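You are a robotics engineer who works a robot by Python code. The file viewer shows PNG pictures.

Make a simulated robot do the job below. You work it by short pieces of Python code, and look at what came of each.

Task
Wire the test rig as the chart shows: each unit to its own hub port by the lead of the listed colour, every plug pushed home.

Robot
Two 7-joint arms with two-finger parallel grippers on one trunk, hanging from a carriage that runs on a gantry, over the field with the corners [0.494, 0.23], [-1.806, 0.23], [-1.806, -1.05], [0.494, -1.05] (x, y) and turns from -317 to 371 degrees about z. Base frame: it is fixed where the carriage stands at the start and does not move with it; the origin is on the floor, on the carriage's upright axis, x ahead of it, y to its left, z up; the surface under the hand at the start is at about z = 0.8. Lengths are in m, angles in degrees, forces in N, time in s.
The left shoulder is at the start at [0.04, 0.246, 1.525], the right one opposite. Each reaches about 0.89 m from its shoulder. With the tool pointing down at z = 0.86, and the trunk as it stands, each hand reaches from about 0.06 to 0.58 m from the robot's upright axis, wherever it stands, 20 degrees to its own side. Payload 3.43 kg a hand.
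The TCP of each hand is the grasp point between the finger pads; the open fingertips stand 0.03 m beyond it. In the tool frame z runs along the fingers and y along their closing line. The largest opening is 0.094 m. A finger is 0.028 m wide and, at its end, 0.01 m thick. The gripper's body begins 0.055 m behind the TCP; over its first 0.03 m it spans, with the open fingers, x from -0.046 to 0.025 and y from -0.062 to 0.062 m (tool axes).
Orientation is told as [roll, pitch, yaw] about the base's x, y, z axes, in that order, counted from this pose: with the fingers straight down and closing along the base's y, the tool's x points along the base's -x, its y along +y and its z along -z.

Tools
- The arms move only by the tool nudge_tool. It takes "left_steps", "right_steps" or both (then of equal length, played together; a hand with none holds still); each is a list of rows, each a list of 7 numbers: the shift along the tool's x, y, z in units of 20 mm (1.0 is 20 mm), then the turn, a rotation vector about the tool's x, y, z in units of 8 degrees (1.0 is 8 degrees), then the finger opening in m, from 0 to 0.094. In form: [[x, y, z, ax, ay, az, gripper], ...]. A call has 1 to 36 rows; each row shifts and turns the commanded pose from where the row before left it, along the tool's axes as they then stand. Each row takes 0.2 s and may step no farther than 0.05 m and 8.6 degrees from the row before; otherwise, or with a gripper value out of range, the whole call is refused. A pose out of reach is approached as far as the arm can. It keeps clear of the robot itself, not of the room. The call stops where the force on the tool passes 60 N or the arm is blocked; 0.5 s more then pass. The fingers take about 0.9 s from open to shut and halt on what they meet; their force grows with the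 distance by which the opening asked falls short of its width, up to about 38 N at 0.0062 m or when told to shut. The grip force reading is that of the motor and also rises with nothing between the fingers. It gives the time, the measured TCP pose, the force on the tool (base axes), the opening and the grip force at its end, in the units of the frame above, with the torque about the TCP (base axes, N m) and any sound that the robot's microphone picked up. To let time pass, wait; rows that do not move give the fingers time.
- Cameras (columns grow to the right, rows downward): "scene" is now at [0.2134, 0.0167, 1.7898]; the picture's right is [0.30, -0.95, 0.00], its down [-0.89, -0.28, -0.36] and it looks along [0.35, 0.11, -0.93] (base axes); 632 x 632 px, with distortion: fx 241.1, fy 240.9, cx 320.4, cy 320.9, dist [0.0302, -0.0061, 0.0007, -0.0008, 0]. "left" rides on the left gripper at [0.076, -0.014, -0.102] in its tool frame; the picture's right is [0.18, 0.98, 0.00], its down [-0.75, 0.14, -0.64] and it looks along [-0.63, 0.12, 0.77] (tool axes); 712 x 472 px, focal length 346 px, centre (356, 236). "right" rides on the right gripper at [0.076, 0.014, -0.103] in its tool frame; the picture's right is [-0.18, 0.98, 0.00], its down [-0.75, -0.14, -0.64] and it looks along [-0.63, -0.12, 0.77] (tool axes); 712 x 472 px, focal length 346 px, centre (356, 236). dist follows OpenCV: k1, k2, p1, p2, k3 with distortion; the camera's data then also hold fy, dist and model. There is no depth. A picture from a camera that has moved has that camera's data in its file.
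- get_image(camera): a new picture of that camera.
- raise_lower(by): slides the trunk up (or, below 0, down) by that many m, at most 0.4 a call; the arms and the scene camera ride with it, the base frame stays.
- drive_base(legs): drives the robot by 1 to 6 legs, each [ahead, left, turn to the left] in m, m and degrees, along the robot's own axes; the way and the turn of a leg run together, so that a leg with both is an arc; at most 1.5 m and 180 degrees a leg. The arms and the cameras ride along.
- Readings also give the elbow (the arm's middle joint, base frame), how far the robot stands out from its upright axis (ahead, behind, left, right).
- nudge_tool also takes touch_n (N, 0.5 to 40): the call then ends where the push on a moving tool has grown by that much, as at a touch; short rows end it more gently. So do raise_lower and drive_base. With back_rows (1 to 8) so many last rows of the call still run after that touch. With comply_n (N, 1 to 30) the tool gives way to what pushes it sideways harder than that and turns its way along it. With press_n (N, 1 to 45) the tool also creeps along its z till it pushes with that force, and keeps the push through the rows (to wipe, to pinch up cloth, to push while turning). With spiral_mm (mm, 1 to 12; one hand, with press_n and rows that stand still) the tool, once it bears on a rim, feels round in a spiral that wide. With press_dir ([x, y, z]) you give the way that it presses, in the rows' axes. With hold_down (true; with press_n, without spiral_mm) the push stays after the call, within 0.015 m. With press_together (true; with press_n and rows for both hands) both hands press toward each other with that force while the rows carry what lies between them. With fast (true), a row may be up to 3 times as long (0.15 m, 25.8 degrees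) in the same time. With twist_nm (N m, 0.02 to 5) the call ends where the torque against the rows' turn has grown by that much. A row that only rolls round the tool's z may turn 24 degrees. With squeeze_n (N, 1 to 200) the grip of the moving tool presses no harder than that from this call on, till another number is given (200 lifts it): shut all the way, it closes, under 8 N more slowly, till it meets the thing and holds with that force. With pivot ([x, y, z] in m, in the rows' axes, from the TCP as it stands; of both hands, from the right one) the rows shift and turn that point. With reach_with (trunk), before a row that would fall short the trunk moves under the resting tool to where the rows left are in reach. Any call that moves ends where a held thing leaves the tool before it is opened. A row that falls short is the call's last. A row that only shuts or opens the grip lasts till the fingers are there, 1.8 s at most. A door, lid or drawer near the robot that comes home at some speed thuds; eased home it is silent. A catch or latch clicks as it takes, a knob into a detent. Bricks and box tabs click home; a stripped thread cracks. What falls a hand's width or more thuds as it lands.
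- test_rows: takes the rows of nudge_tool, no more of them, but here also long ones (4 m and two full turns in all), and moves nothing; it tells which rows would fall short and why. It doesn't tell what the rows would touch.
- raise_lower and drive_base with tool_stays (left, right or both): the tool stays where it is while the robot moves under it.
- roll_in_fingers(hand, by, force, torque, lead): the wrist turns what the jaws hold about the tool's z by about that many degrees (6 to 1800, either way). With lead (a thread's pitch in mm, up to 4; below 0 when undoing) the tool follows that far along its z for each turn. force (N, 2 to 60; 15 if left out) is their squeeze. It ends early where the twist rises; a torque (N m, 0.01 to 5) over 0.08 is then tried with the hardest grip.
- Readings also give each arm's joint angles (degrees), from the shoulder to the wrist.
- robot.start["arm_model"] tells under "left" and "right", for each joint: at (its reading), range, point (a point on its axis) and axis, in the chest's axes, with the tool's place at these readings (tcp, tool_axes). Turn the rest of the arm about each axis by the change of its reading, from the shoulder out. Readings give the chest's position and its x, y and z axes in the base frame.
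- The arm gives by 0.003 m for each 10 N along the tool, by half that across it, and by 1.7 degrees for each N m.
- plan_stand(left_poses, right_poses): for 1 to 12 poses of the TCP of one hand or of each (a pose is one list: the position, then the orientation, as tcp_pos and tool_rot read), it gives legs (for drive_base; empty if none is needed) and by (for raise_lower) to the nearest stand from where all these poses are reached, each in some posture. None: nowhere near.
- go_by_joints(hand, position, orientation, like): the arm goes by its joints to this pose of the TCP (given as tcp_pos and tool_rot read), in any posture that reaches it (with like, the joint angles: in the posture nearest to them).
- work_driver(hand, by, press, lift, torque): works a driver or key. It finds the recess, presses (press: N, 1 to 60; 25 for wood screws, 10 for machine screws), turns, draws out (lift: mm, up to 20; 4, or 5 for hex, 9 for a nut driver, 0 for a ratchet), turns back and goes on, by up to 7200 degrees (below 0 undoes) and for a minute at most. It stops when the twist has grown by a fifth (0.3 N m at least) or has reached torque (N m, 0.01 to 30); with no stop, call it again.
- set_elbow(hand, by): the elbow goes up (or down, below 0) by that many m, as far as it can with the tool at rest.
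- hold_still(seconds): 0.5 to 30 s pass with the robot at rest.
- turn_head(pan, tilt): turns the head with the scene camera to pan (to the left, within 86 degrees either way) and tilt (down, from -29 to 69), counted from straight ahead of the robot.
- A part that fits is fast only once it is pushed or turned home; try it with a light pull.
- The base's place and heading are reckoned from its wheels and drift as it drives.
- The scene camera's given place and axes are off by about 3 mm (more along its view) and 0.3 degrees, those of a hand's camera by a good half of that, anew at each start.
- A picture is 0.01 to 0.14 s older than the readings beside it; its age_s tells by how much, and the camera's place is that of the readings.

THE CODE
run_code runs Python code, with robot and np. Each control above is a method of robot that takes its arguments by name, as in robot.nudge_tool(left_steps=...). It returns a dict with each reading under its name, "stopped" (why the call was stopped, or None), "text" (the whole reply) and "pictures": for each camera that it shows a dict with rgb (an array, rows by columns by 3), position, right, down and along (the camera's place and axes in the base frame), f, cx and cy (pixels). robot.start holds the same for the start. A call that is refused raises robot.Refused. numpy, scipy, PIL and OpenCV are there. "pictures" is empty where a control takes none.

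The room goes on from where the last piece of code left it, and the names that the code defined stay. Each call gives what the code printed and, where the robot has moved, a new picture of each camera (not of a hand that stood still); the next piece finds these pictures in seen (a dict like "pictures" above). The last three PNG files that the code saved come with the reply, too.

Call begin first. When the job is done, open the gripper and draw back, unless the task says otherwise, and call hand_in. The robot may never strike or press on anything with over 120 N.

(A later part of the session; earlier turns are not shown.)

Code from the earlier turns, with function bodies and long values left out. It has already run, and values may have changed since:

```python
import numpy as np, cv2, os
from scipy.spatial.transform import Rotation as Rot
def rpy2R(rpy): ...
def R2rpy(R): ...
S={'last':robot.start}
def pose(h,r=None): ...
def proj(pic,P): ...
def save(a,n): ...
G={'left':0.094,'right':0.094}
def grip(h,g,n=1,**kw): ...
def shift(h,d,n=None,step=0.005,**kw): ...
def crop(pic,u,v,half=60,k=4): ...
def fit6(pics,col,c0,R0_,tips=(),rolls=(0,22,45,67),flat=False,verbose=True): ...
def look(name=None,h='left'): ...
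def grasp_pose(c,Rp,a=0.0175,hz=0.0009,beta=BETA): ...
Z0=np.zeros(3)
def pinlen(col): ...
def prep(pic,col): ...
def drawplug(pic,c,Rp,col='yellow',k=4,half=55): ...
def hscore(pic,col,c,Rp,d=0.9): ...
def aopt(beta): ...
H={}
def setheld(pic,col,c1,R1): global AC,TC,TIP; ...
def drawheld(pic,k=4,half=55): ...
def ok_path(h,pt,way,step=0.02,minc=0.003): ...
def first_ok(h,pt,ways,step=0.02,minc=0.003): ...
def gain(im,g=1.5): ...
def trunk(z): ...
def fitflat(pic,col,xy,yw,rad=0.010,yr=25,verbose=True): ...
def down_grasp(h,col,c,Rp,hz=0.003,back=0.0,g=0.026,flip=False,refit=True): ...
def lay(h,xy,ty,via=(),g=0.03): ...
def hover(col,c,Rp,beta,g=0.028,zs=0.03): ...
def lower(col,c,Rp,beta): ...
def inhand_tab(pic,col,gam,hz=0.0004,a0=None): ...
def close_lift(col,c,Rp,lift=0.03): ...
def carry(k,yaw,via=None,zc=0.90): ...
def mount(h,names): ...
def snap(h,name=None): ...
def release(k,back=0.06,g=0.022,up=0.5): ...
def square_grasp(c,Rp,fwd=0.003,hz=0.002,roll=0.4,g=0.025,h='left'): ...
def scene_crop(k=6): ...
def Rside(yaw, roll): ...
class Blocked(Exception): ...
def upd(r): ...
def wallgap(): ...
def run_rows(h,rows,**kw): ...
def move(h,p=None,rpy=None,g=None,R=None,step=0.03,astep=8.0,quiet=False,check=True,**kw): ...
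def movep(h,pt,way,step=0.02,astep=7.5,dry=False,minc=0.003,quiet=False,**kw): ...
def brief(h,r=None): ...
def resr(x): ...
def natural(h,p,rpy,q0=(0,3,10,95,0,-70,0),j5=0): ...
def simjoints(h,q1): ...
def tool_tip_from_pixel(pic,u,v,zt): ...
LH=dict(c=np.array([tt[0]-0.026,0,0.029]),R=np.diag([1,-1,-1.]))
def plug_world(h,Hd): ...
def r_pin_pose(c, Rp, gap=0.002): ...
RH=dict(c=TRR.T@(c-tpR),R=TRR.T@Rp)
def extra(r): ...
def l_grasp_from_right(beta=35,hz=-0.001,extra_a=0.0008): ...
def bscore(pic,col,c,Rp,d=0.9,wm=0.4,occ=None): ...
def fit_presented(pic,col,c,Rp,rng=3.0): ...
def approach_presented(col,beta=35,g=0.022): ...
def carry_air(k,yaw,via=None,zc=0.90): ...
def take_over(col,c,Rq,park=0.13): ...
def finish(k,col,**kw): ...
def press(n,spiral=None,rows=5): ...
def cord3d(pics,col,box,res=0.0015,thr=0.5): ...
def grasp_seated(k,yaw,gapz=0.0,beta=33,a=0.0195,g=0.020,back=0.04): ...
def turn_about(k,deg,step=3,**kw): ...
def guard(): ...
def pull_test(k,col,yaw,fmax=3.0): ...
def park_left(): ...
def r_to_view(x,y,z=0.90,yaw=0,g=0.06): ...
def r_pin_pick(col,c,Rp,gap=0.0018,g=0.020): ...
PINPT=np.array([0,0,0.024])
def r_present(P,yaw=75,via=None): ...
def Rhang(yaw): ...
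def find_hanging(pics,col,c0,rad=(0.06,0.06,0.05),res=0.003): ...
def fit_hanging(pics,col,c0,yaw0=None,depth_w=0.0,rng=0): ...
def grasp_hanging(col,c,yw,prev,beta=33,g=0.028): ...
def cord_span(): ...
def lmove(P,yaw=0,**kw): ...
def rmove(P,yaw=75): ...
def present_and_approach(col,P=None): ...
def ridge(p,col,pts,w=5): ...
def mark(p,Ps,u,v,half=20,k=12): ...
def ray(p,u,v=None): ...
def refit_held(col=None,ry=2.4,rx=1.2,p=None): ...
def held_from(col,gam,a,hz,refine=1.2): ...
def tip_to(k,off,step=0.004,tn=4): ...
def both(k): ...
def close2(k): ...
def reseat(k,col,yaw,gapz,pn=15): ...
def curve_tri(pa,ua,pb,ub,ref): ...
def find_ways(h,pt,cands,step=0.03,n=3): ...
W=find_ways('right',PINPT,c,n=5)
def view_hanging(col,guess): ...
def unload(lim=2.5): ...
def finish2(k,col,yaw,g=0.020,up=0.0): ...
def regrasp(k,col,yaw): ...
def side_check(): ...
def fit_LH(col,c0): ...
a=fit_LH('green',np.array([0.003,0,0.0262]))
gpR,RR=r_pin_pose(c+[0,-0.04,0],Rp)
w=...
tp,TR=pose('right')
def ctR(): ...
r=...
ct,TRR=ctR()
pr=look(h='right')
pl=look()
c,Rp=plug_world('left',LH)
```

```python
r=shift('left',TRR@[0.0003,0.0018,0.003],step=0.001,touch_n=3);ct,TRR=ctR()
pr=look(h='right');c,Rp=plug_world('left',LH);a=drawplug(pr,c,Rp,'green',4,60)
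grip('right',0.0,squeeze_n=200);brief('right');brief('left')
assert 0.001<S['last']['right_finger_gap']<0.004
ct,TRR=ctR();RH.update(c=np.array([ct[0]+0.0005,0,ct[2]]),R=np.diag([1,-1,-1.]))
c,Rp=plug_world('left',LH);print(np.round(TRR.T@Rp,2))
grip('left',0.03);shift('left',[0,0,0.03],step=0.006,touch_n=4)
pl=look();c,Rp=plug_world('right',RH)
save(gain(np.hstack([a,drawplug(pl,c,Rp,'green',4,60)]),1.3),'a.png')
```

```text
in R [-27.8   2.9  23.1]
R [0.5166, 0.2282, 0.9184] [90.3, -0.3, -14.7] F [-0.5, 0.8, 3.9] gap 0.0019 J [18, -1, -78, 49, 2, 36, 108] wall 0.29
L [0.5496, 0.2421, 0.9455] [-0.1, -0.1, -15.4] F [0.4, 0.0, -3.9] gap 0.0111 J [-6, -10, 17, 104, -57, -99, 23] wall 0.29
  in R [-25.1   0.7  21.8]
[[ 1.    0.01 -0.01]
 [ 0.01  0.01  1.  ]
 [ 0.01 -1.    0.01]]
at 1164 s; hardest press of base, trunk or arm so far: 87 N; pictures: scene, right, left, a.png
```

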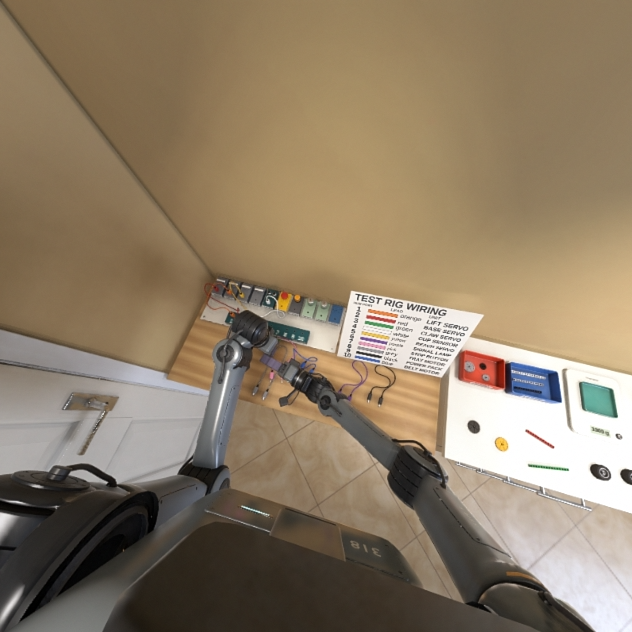

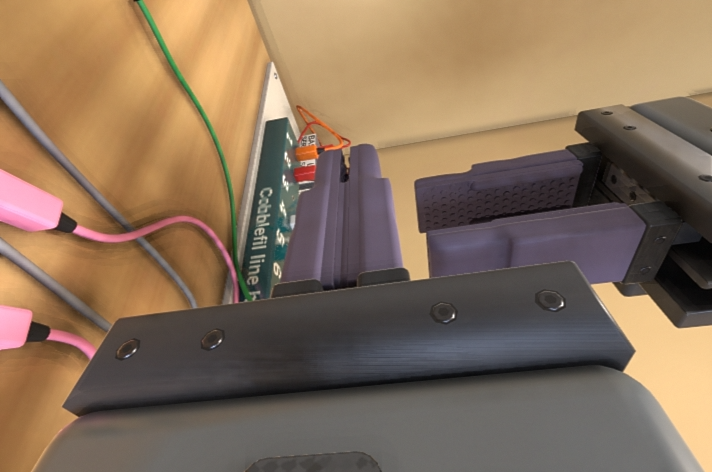

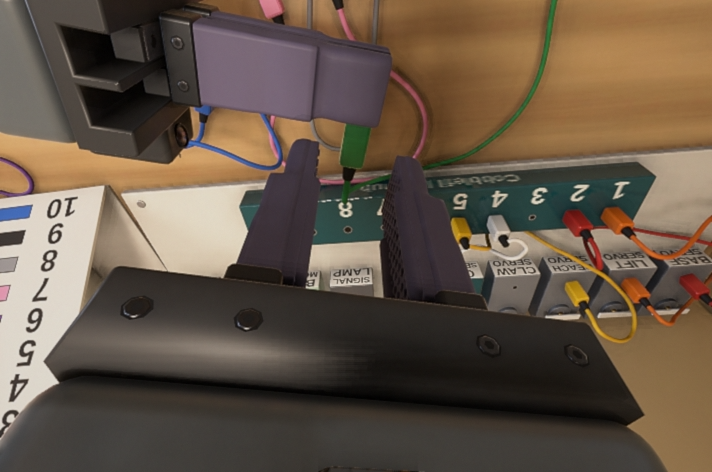

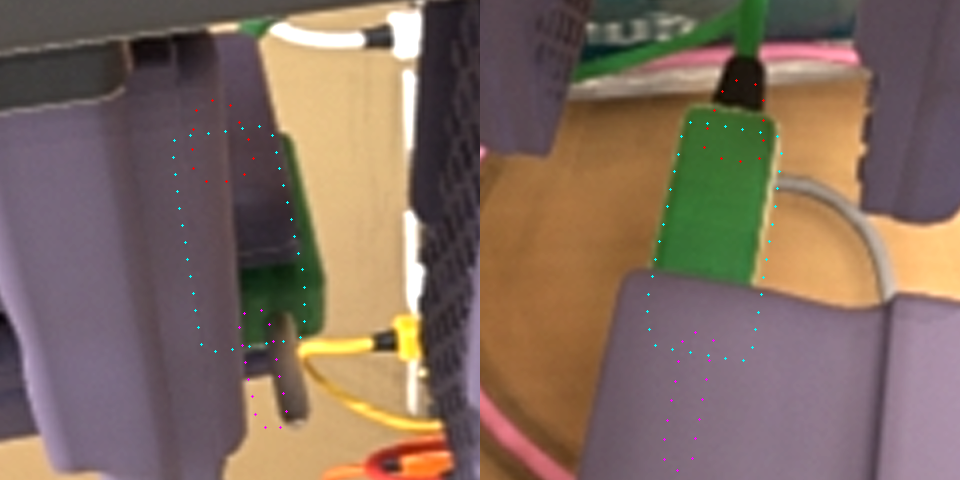

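```python
RH['c'][0]=-0.0272
tp,TR=pose('left')
w=first_ok('left',Z0,[[(tp+[0,0.03,0.01],TR),(np.array([0.55,0.36,0.98]),rpy2R([0,-20,-10])),(np.array([0.53,0.43,0.99]),rpy2R([0,-35,0]))],[(tp+[0,0.05,0.0],rpy2R([0,-15,-15])),(np.array([0.53,0.43,0.99]),rpy2R([0,-35,0]))]]);movep('left',Z0,w,touch_n=5)
W=find_ways('right',PINPT,[[([0.52,0.24,1.02],Rside(75,45)),([0.53,0.23,1.12],Rside(75,0)),([0.54,0.22,1.17],Rside(75,0)),([0.545,0.19,1.17],Rside(75,0))],[([0.52,0.22,1.02],Rside(75,45)),([0.53,0.20,1.12],Rside(75,0)),([0.545,0.19,1.17],Rside(75,0))]],n=1)
r=movep('right',PINPT,W[0],step=0.012,astep=6,touch_n=4);print(r['stopped'])
upd(robot.hold_still(seconds=4))
c,yw,pp=view_hanging('green',[0.57,0.22,0.87])
```

```text
path 0 left hand would fall short: row 1, 2, 6, 7, 8, 9, 10, 11 (row 1: the arm would meet the robot's body; short by
  path 1 left hand would fall short: row 3, 5, 6, 7, 8, 9, 10, 11 (row 3: the arm would meet the robot's body; short by
Traceback (most recent call last):
  File "code160", line 3, in <module>
    w=first_ok('left',Z0,[[(tp+[0,0.03,0.01],TR),(np.array([0.55,0.36,0.98]),rpy2R([0,-20,-10])),(np.array([0.53,0.43,0.99]),rpy2R([0,-35,0]))],[(tp+[0,0.05,0.0],rpy2R([0,-15,-15])),(np.array([0.53,0.43,0.99]),rpy2R([0,-35,0]))]]);movep('left',Z0,w,touch_n=5)
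  File "code56", line 14, in first_ok
    raise Short('no path')
Short: no path
at 1164 s; hardest press of base, trunk or arm so far: 87 N; pictures: scene
```

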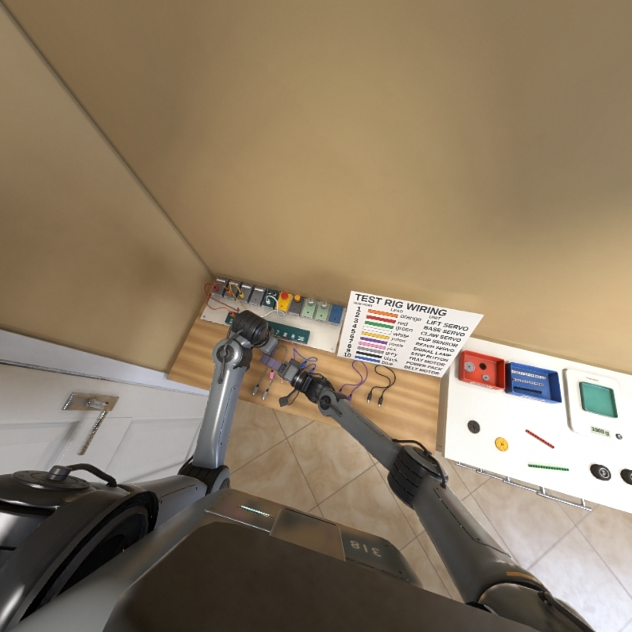

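```python
print(S['last']['left_elbow'],S['last']['left_joint angles'])
r=upd(robot.set_elbow(hand='left',by=0.025));print(r['left_elbow'],r['left_joint angles'],r['stopped'])
tp,TR=pose('left')
W=find_ways('left',Z0,[[(tp+[0,0.03,0.005],TR),([0.55,0.36,0.98],rpy2R([0,-20,-10])),([0.53,0.43,0.99],rpy2R([0,-35,0]))],[(tp+[0.02,0.05,0.0],rpy2R([0,-15,-15])),([0.56,0.40,0.98],rpy2R([0,-35,-10])),([0.53,0.43,0.99],rpy2R([0,-35,0]))],[(tp+[0.02,0.05,0.0],TR),([0.57,0.40,0.97],rpy2R([0,-5,-10])),([0.53,0.43,0.99],rpy2R([0,-35,0]))]],n=1)
```

```text
[0.1963, 0.2199, 1.1271] [-10.2, -5.8, 6.7, 111.4, -23.3, -101.4, -0.1]
[0.1963, 0.2199, 1.1271] [-10.2, -5.8, 6.7, 111.4, -23.3, -101.4, -0.1] None
at 1164 s; hardest press of base, trunk or arm so far: 87 N; pictures: scene
```

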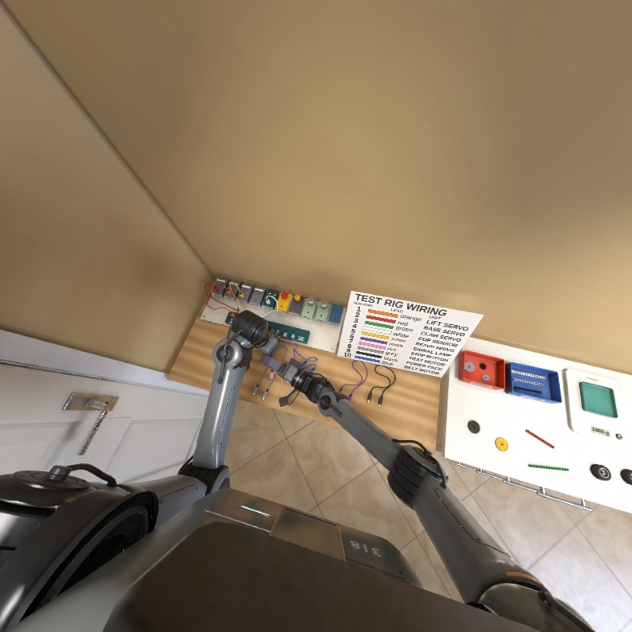

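```python
print(S['last']['text'][-400:])
tp,TR=pose('left')
for d,o in (([0,0,0.0],[0,-12,-15]),([0.02,0,0.0],[0,-20,-15]),([0.03,0.0,0.0],[0,-30,-15]),([0.03,0.02,0.0],[0,-30,-5]),([0.04,0,0],[0,0,-15]),([0.02,0,0],[-10,-20,-15]),([0.02,0,0],[10,-20,-15])):
    print(d,o,ok_path('left',Z0,[(tp+d,rpy2R(o))],0.01,0.003))
```

```text
, 48.7, 1.9, 35.9, 108.2]
right_elbow: [0.3345, -0.2058, 1.1431]
trunk travel left (down, up): [-0.617, 0.164]
robot x, y, heading: [0.1836, 0.0083, 0.1]
stands out: [0.415, 0.094, 0.309, 0.307]
chest position: [0.1827, 0.0069, 1.4648]
chest axes: [[1.0, -0.0018, 0.0], [0.0018, 1.0, 0.0], [0.0, 0.0, 1.0]]
head pan, tilt: [15.1, 68.8]
hardest press of base, trunk or arm so far: 87 N
stops so far: 3
[0, 0, 0.0] [0, -12, -15] (True, 'every row is in reach')
[0.02, 0, 0.0] [0, -20, -15] (True, 'every row is in reach')
[0.03, 0.0, 0.0] [0, -30, -15] (True, 'every row is in reach')
[0.03, 0.02, 0.0] [0, -30, -5] (True, 'every row is in reach')
[0.04, 0, 0] [0, 0, -15] (False, "left hand would fall short: row 1, 2, 4 (row 1: the arm would meet the robot's body; short by 0.008 m and 0.0 degrees; another posture of the arm reaches the last pose; with reach_with the robot looks for a place from which the rows are in reach)")
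[0.02, 0, 0] [-10, -20, -15] (False, "left hand would fall short: row 2 (row 2: the arm would meet the robot's body; short by 0.007 m and 7.0 degrees; another posture of the arm reaches the last pose; with reach_with the robot looks for a place from which the rows are in reach)")
[0.02, 0, 0] [10, -20, -15] (True, 'every row is in reach')
at 1164 s; hardest press of base, trunk or arm so far: 87 N; pictures: scene
```

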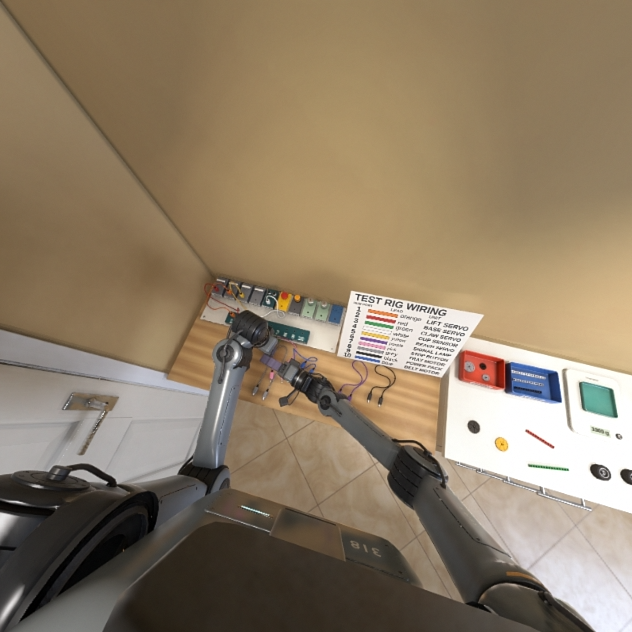

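```python
movep('left',Z0,[(tp+[0.03,0.02,0.005],rpy2R([0,-30,-5]))],step=0.01,touch_n=4)
r=upd(robot.set_elbow(hand='left',by=0.025));print(r['left_elbow'])
W=find_ways('left',Z0,[[([0.56,0.36,0.98],rpy2R([0,-35,-5])),([0.53,0.43,0.99],rpy2R([0,-35,0]))],[([0.58,0.40,0.97],rpy2R([0,-35,-10])),([0.55,0.43,0.99],rpy2R([0,-35,0]))]],n=1)
movep('left',Z0,W[0],touch_n=5)
W=find_ways('right',PINPT,[[([0.52,0.24,1.02],Rside(75,45)),([0.53,0.23,1.12],Rside(75,0)),([0.54,0.22,1.17],Rside(75,0)),([0.545,0.19,1.17],Rside(75,0))],[([0.52,0.22,1.02],Rside(75,45)),([0.53,0.20,1.12],Rside(75,0)),([0.545,0.19,1.17],Rside(75,0))]],n=1)
r=movep('right',PINPT,W[0],step=0.012,astep=6,touch_n=4);print(r['stopped'])
upd(robot.hold_still(seconds=4))
c,yw,pp=view_hanging('green',[0.57,0.22,0.87])
```

```text
L [0.5804, 0.26, 0.9788] [0.0, -30.0, -5.1] F [0.0, 0.2, 0.6] gap 0.0302 J [-22, -2, 7, 118, -17, -65, 5] wall 0.31
[0.1527, 0.3928, 1.1644]
[([0.56, 0.36, 0.98], [0.0, -35.0, -5.0]), ([0.53, 0.43, 0.99], [0.0, -35.0, 0.0])]
L [0.5302, 0.4316, 0.9879] [-0.2, -35.0, 0.2] F [0.2, 0.0, 0.5] gap 0.0302 J [-37, 34, 19, 116, -36, -37, 51] wall 0.10
[([0.52, 0.24, 1.02], [90.0, -45.0, -15.0]), ([0.53, 0.23, 1.12], [75.0, -90.0, 0.0]), ([0.54, 0.22, 1.17], [75.0, -90.0, 0.0]), ([0.545, 0.19, 1.17], [75.0, -90.0, 0.0])]
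R [0.5418, 0.166, 1.1702] [-61.7, -89.8, 136.6] F [0.4, -0.2, -0.1] gap 0.0019 J [45, 27, -95, 109, 16, -2, 43] wall 0.10
None
  coarse [0.585 0.187 0.877] 0.61
  hanging [0.5833 0.1855 0.8773] yaw 17 tilt [-1.5  0.3] score 0.55
at 1208 s; hardest press of base, trunk or arm so far: 87 N; pictures: scene, right, left, a.png
```

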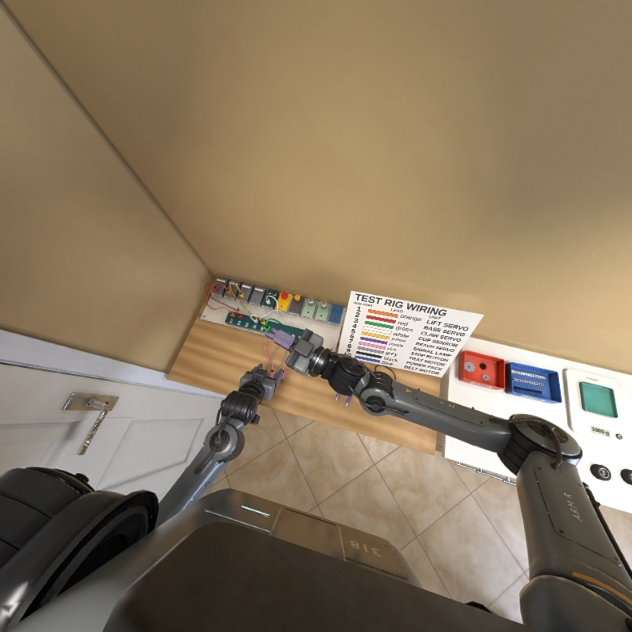

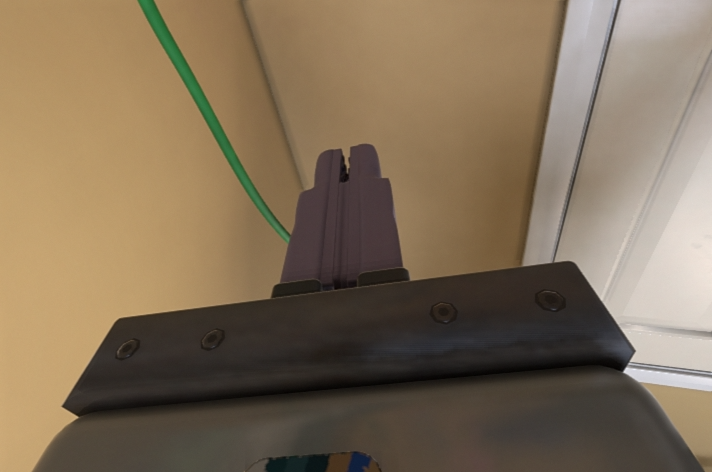

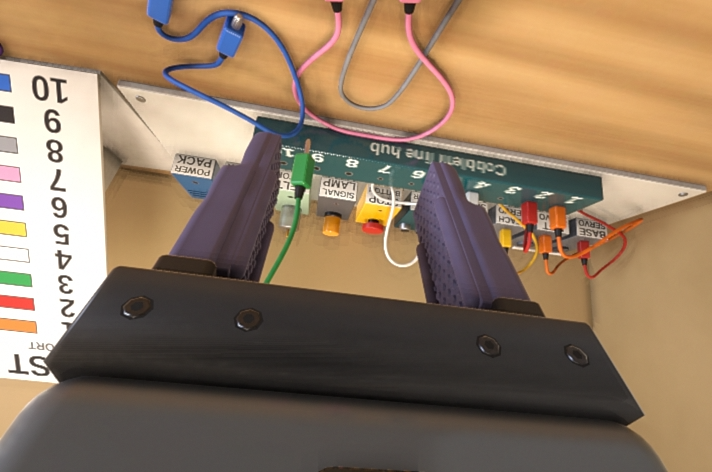

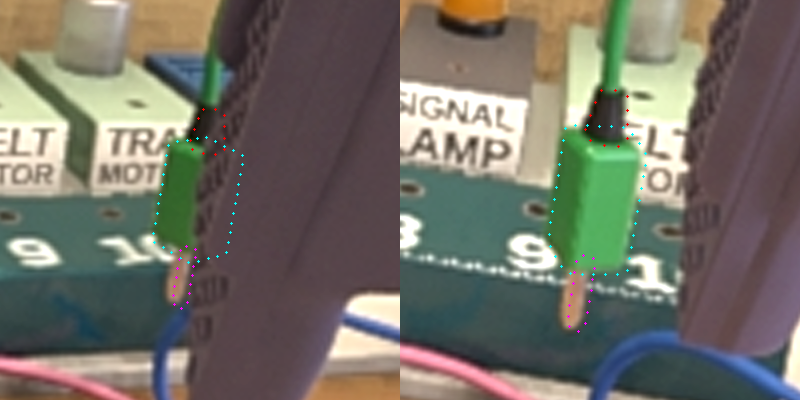

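```python
def view2(col,c,yw,yaws=(-38,18),back=0.055):
    G['left']=0.06;ps=[]
    for y in yaws:
        gp,GR=grasp_pose(c,Rhang(y),aopt(33)+0.001,-0.001,33)
        movep('left',Z0,[(gp-GR[:,2]*back,GR)],touch_n=4,quiet=True);upd(robot.hold_still(seconds=1.0));ps.append(look())
    c,yw=fit_hanging(ps,col,c,rng=3)
    c6,R6=fit6(ps,col,c,Rhang(yw),rolls=(0,));print('  axis',np.round(np.degrees(R6[:2,0]),1),np.round((c6-c)*1000,1))
    save(gain(np.hstack([drawplug(p,c,Rhang(yw),col,4,50) for p in ps]),1.2),'a.png');return c,yw,ps
c,yw,pp=view2('green',c,yw)
```

```text
hanging [0.5831 0.1862 0.8764] yaw 22 tilt [-2.   0.8] score 0.62
green c [0.5831 0.1861 0.8764] yaw,pitch,roll [-114.8   87.3   44.7] scores [np.float64(0.66)]
  axis [-1.2 -2.5] [ 0.  -0.1 -0. ]
at 1218 s; hardest press of base, trunk or arm so far: 87 N; pictures: scene, left, a.png
```

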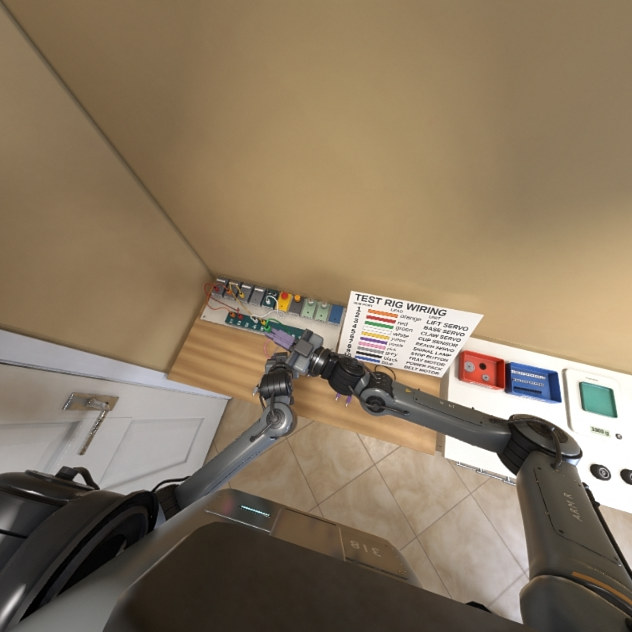

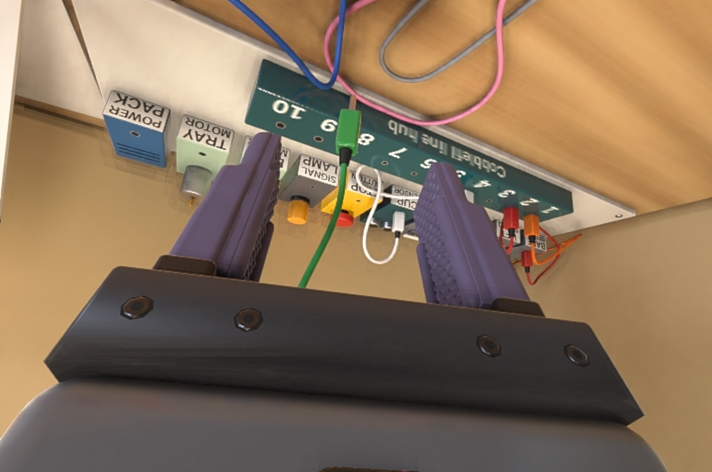

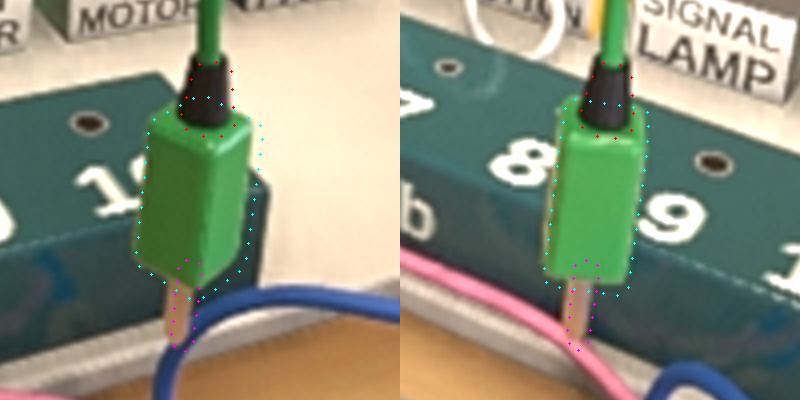

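```python
grasp_hanging('green',c+[0.0008,0.0003,0.0005],yw,pp);save(gain(np.hstack([H['im'],cv2.resize(H['im3'],(300,300))]),1.3),'a.png');print(cord_span())
```

```text
hanging [0.5831 0.1863 0.8765] yaw 25 tilt [-1.5  0.7] score 0.62
  hanging [0.5838 0.1867 0.8775] yaw 26 tilt [-0.8 -0.6] score 0.68
  hanging [0.5849 0.1856 0.878 ] yaw 26 tilt [-0.8 -1. ] score 0.63
  hanging [0.5846 0.1868 0.8773] yaw 25 tilt [-0.3 -0.2] score 0.61
  in tool: centre [-4.  -0.9 32.2] gamma 33.0 side -0.2 corner A: a=19.3 hz=-1.2
L [0.5651, 0.1798, 0.902] [0.4, -33.0, 22.5] F [0.3, 0.0, -0.1] gap 0.0109 J [-16, 3, -30, 99, 51, -49, 2] wall 0.31
  refine [-1.6  0.4] score 1.06
  held green tip [ 9.3 -0.5 52.6] gamma 33.0
0.3206454585715408
at 1228 s; hardest press of base, trunk or arm so far: 87 N; pictures: scene, left, a.png
```

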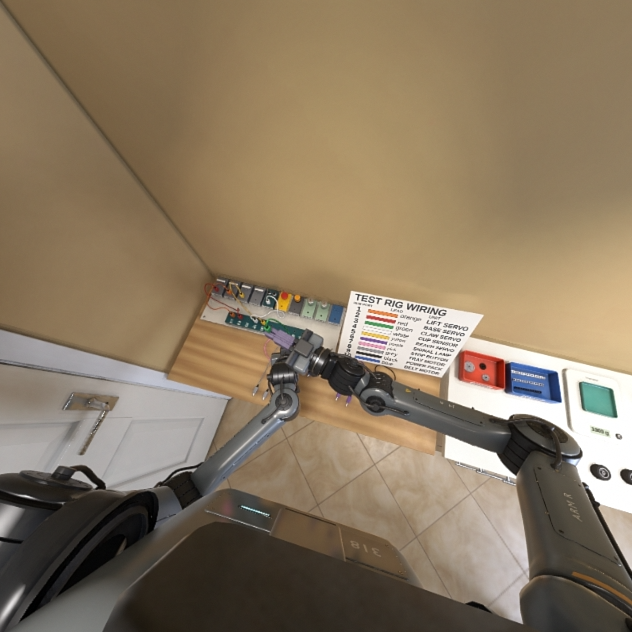

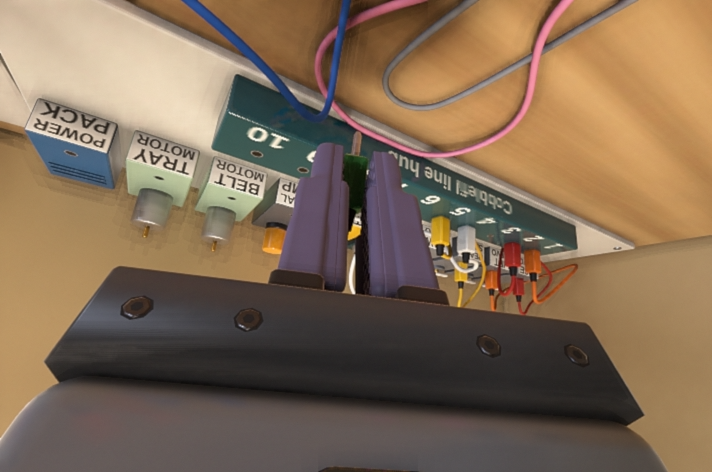

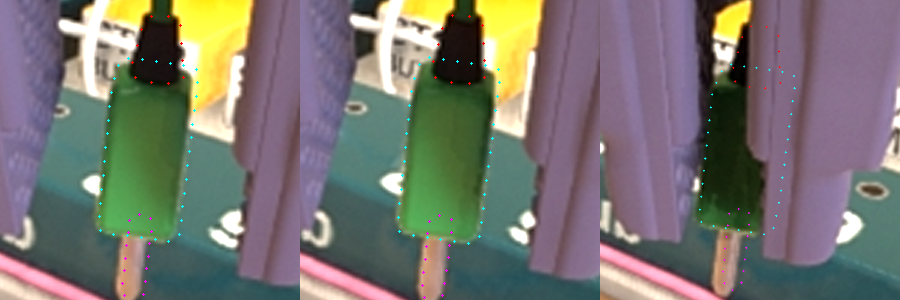

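```python
def side_check(k=6,half=40):
    pr=look(h='right');tp,TR=pose('left');c=tp+TR@H['ct'];u,v=proj(pr,c+TR@H['Rt'][:,0]*0.008)[0];u0,v0=int(u-half),int(v-half)
    im=crop(pr,u,v,half,k)[::-1,::-1].copy();Rp=TR@H['Rt'];L=pinlen(H['col'])
    pts=[(c+Rp[:,0]*a,(255,0,255)) for a in(0.012,0.012+L/2,0.012+L)]+[(tp+TR@[a,-0.011,0.03],(0,255,0)) for a in(-0.014,-0.007,0,0.007,0.014)]+[(tp+TR@[a,-0.011,b],(0,255,0)) for a in(-0.014,0.014) for b in(0.02,0.01)]
    for P,col in pts:
        w=(proj(pr,P)[0]-[u0,v0])*k-.5;cv2.circle(im,(int(round(w[0])),int(round(w[1]))),2,col,-1)
    print('  mm/px %.2f'%(np.linalg.norm(c-pr['position'])/346*1000/k));return np.ascontiguousarray(im[::-1,::-1])
lmove([0.585,0.20,0.875],15);rmove([0.545,0.17,1.13]);lmove([0.59,0.31,0.89],0);print(cord_span())
rmove([0.56,0.19,1.03]);lmove([0.60,0.355,0.935],0);print(cord_span())
rmove([0.57,0.22,0.97]);a=side_check();q=look()
save(gain(np.hstack([a,cv2.resize(drawheld(q,4,55),(480,480))]),1.3),'a.png')
```

```text
0.28345355212463913
0.1967473394004565
  mm/px 0.13
at 1250 s; hardest press of base, trunk or arm so far: 87 N; pictures: scene, right, left, a.png
```

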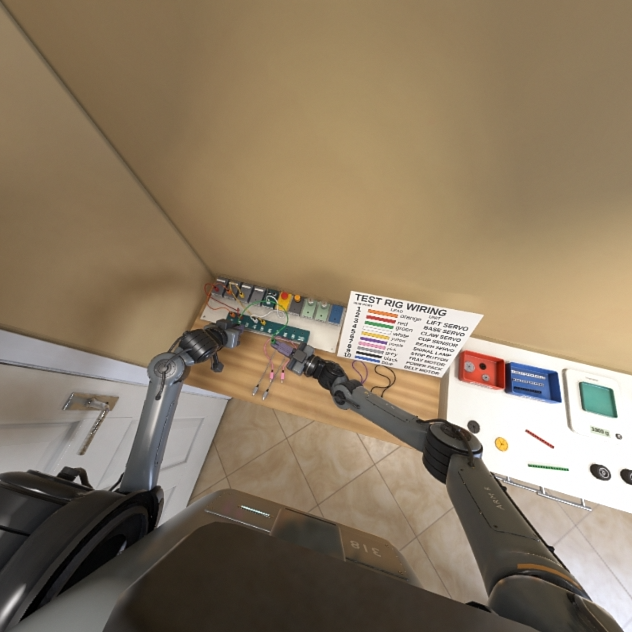

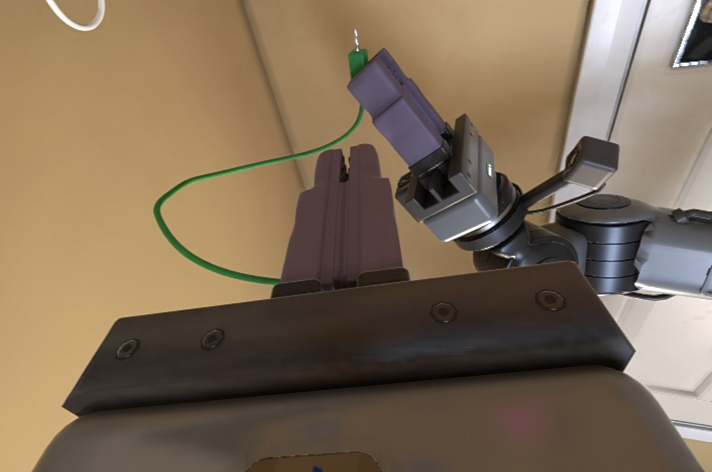

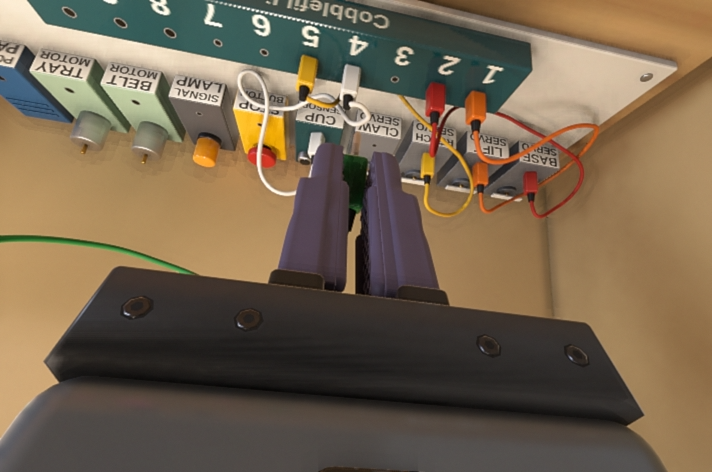

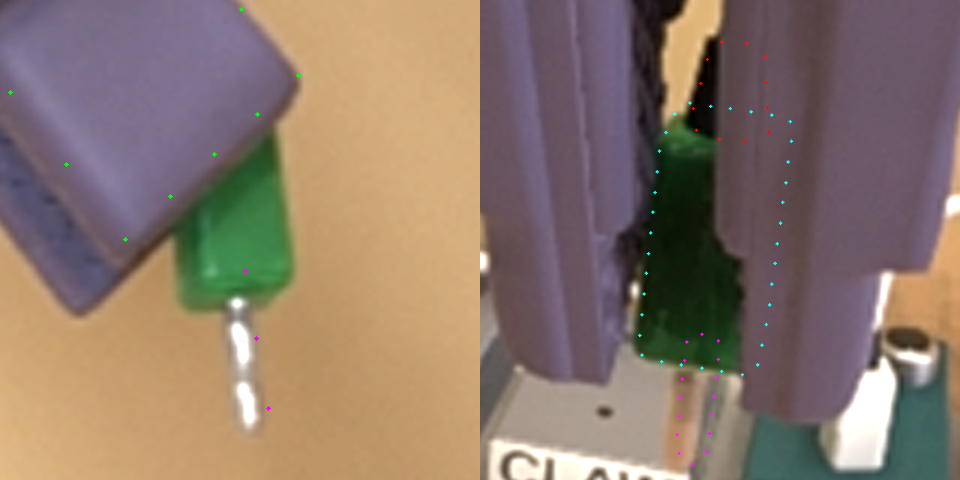

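```python
def adjust_held(fb,ft,dz,dy):
    # mm; fb, ft: shift of the pin's base and tip along the hand's heading; dz up; dy to the left
    p=snap('left');tp,TR=p['tcp'];c=tp+TR@H['ct'];Rp=TR@H['Rt'];L=pinlen(H['col']);y=TR[:,1];f=np.cross(y,[0,0,1]);f/=np.linalg.norm(f)
    B=c+Rp[:,0]*0.012+(f*fb+y*dy+[0,0,dz])/1000;T=c+Rp[:,0]*(0.012+L)+(f*ft+y*dy+[0,0,dz])/1000
    ax=(T-B)/np.linalg.norm(T-B);w=np.cross(Rp[:,0],ax);R1=Rot.from_rotvec(w).as_matrix()@Rp
    setheld(p,H['col'],B-ax*0.012,R1)
adjust_held(-0.9,-1.7,-0.7,0.9)
a=side_check();b=drawheld(look(),4,55)
rmove([0.57,0.225,0.97]);q=carry_air('h3',0,via=(0.612,0.386),zc=0.89);print(cord_span())
save(gain(np.hstack([cv2.resize(a,(440,440)),H['im4']]),1.3),'a.png')
```

```text
held green tip [11.1  0.4 52.3] gamma 36.3
  mm/px 0.13
  path 0 ok
L [0.6484, 0.3873, 0.8967] [0.4, -36.3, -0.4] F [0.2, -0.4, 0.0] gap 0.0109 J [-11, 15, 11, 90, -24, -41, 20] wall 0.18
  align h3 err [-1.31 -2.16 -5.43] tilt [-0.1  0.4] 5
  align h3 err [-0.42 -0.83 -0.02] tilt [0.  0.4] 4
 loc h3:0.0 h6:0.0 h7:0.0 LAMP:0.1 d [ 0.6 -0.2  0.4] [ 0.01  0.04 -0.02]
  align h3 err [0.22 0.47 0.07] tilt [0.  0.4] 4
0.22830944050305207
at 1261 s; hardest press of base, trunk or arm so far: 87 N; pictures: scene, right, left, a.png
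```

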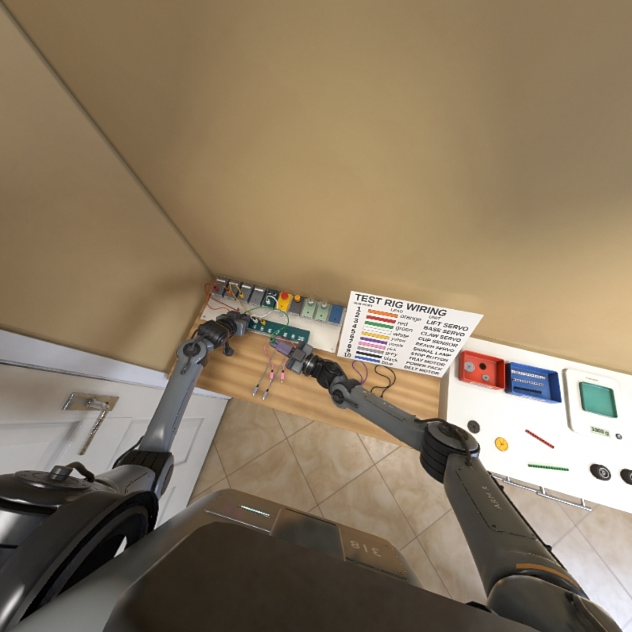

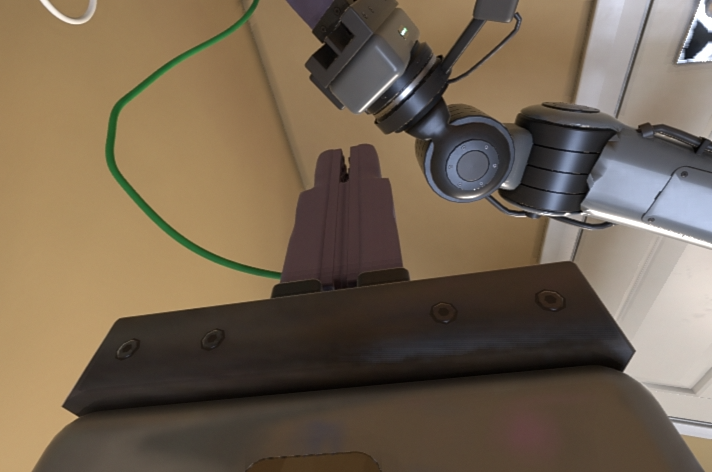

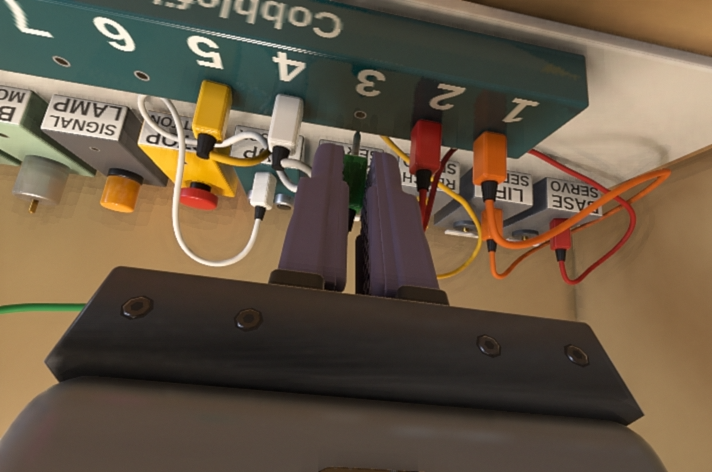

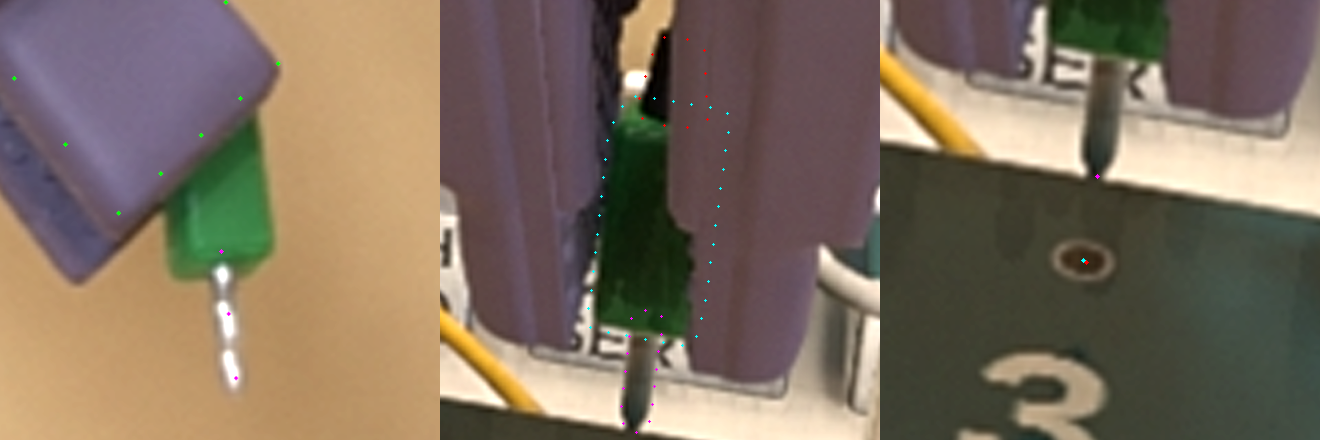

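```python
finish2('h3','green',0,g=0.019)
```

```text
(touch)
tip-socket mm [-0.57 -0.94 -1.88] 4
   the left tool went since the first touch: [-0.0005, 0.0004, -0.0065] | heard: snap
  F [0.77, -0.3, 6.1] [0.1, -37.5, -0.4]
tip-socket mm [  0.34  -0.29 -14.49] 2
 seat h3 green gap mm 0.4 (edge 4)
at 1274 s; hardest press of base, trunk or arm so far: 87 N; pictures: scene, left, a.png
```

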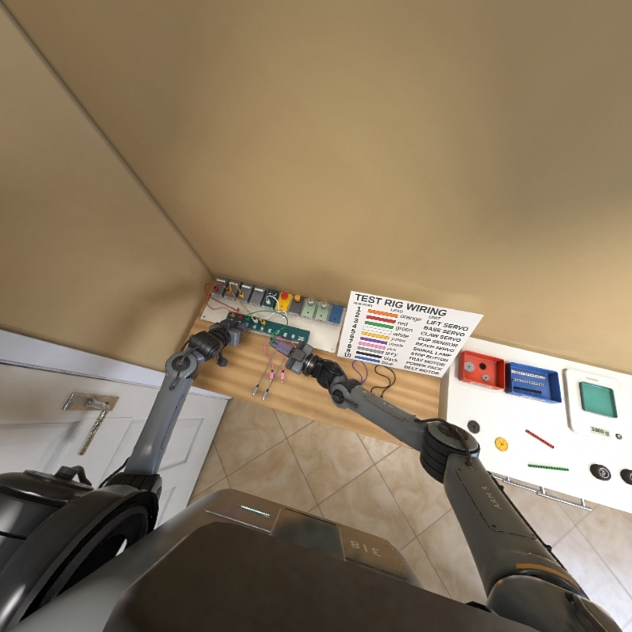

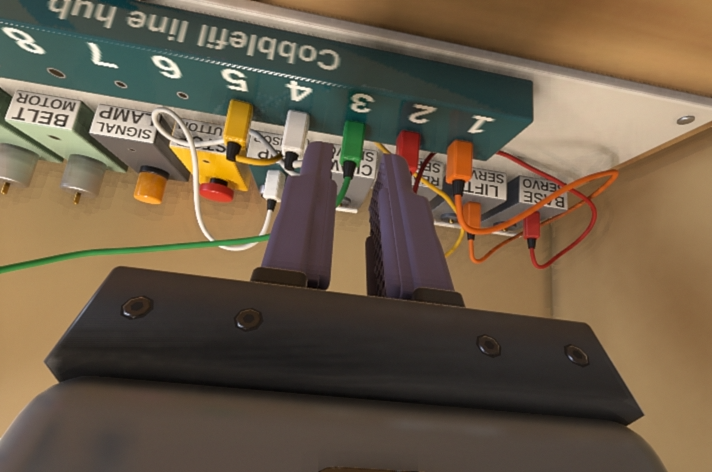

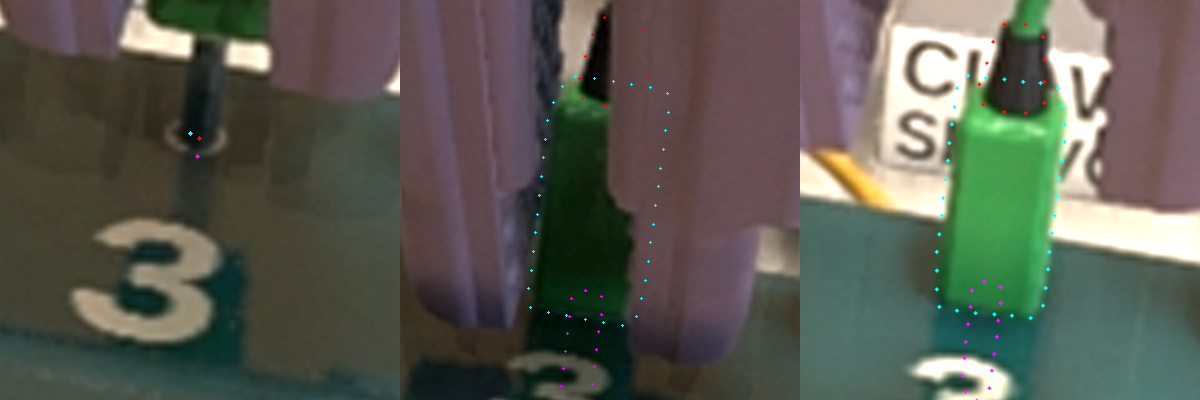

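```python
c,Rq=present_and_approach('green',[0.57,0.235,0.94])
```

```text
path 0 ok
L [0.5332, 0.2442, 1.0136] [0.0, -35.6, -15.3] F [0.6, 0.1, -0.3] gap 0.0217 J [-31, 13, 6, 128, -35, -56, 28] wall 0.25
  presented fit [-0.3 -0.3  0.4 -1.6 -0.3] score 0.64
  in tool: centre [-2.8 -1.5 61.5] gamma 35.3 side 0.3 corner A: a=44.2 hz=15.0
  presented fit [-0.4  0.9  0.4 -0.6 -0. ] score 0.59
  in tool: centre [-5.9  0.2 45.3] gamma 35.3 side 0.4 corner A: a=29.2 hz=8.2
  presented fit [ 1.2  0.9  0.6  0.3 -0.7] score 0.72
  in tool: centre [-3.9 -0.3 35.6] gamma 35.3 side 1.0 corner A: a=22.4 hz=0.9
  residual mm [ 0.2 -0.5  3.8]
  presented fit [ 0.1 -2.   0.4 -1.  -0.3] score 0.85
  in tool: centre [-4.8  0.8 32.5] gamma 35.3 side 1.3 corner A: a=19.4 hz=0.0
at 1295 s; hardest press of base, trunk or arm so far: 87 N; pictures: scene, right, left, a.png
```

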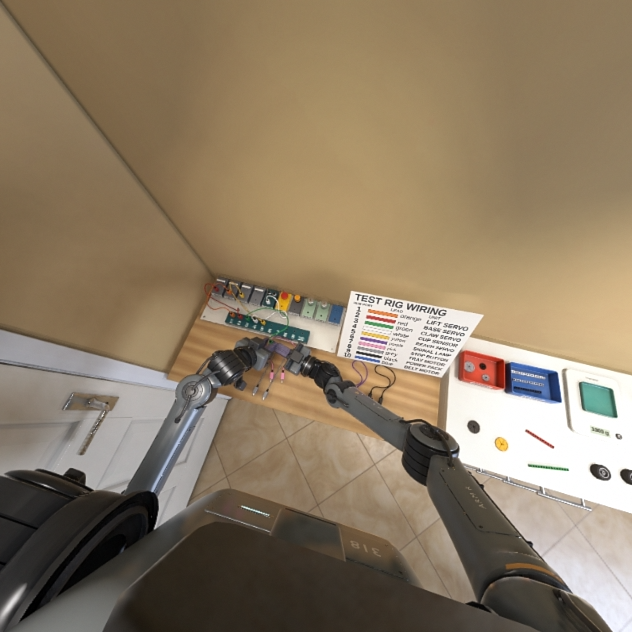

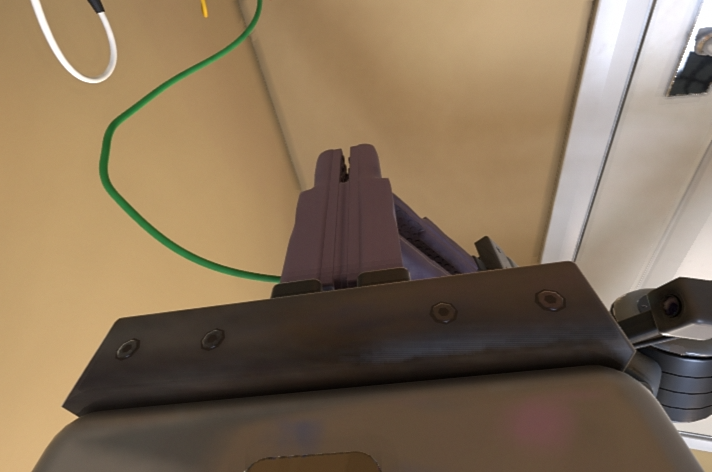

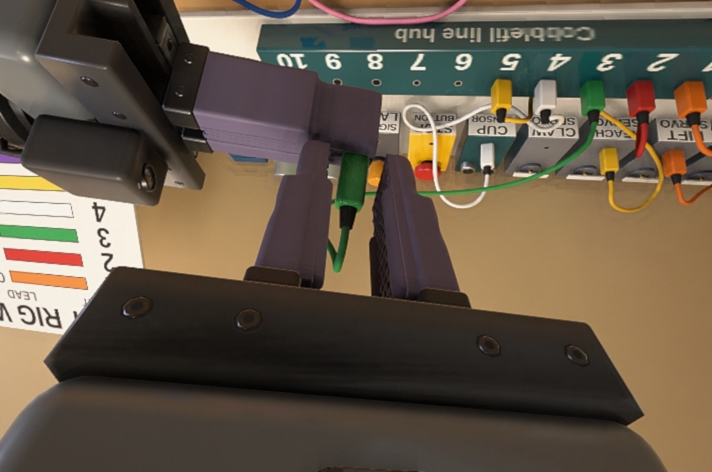

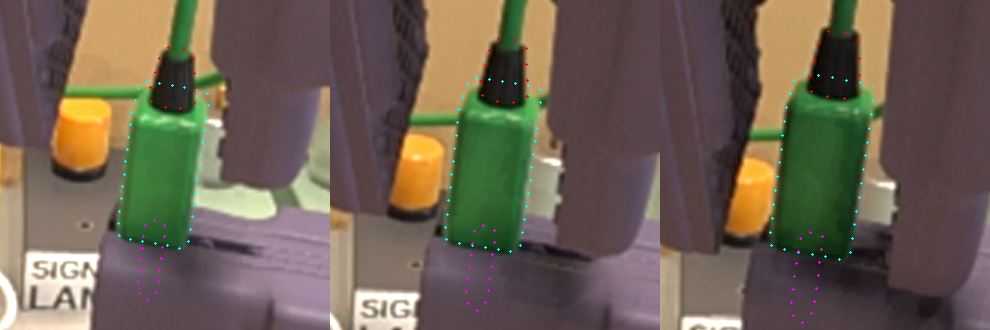

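```python
grip('left',0,squeeze_n=10);g=S['last']['left_finger_gap'];print(g)
assert 0.0105<g<0.0125
take_over('green',c,Rq);sa=side_check(k=4,half=55)
lmove([0.62,0.31,0.95],10)
q=carry_air('CLAW',32,via=(0.69,0.36),zc=0.925)
save(gain(np.hstack([sa,H['im4']]),1.3),'a.png')
```

```text
0.0113
L [0.5504, 0.2371, 0.9887] [0.0, -35.6, -15.2] F [0.7, -1.0, 1.5] gap 0.0106 J [-29, 13, 2, 122, -28, -54, 21] wall 0.25
  refine [-0.  -0.2] score 0.99
  held green tip [10.2  0.1 53.8] gamma 35.3
  mm/px 0.20
  path 0 ok
L [0.7367, 0.377, 0.8963] [-0.2, -35.5, 32.1] F [-0.9, -0.3, -0.9] gap 0.0106 J [7, 11, -7, 75, 17, -51, 26] wall 0.23
  align CLAW err [ 0.62  1.52 -4.82] tilt [ 0.2 -0.1] 1
  align CLAW err [1.71 0.87 1.01] tilt [0.2 0. ] 1
 loc CLAW:0.0 d [-0.4  0.9  0.2] [0.02 0.01 0.01]
  align CLAW err [-1.   -0.96  0.02] tilt [ 0.2 -0.1] 1
at 1321 s; hardest press of base, trunk or arm so far: 87 N; pictures: scene, right, left, a.png
```

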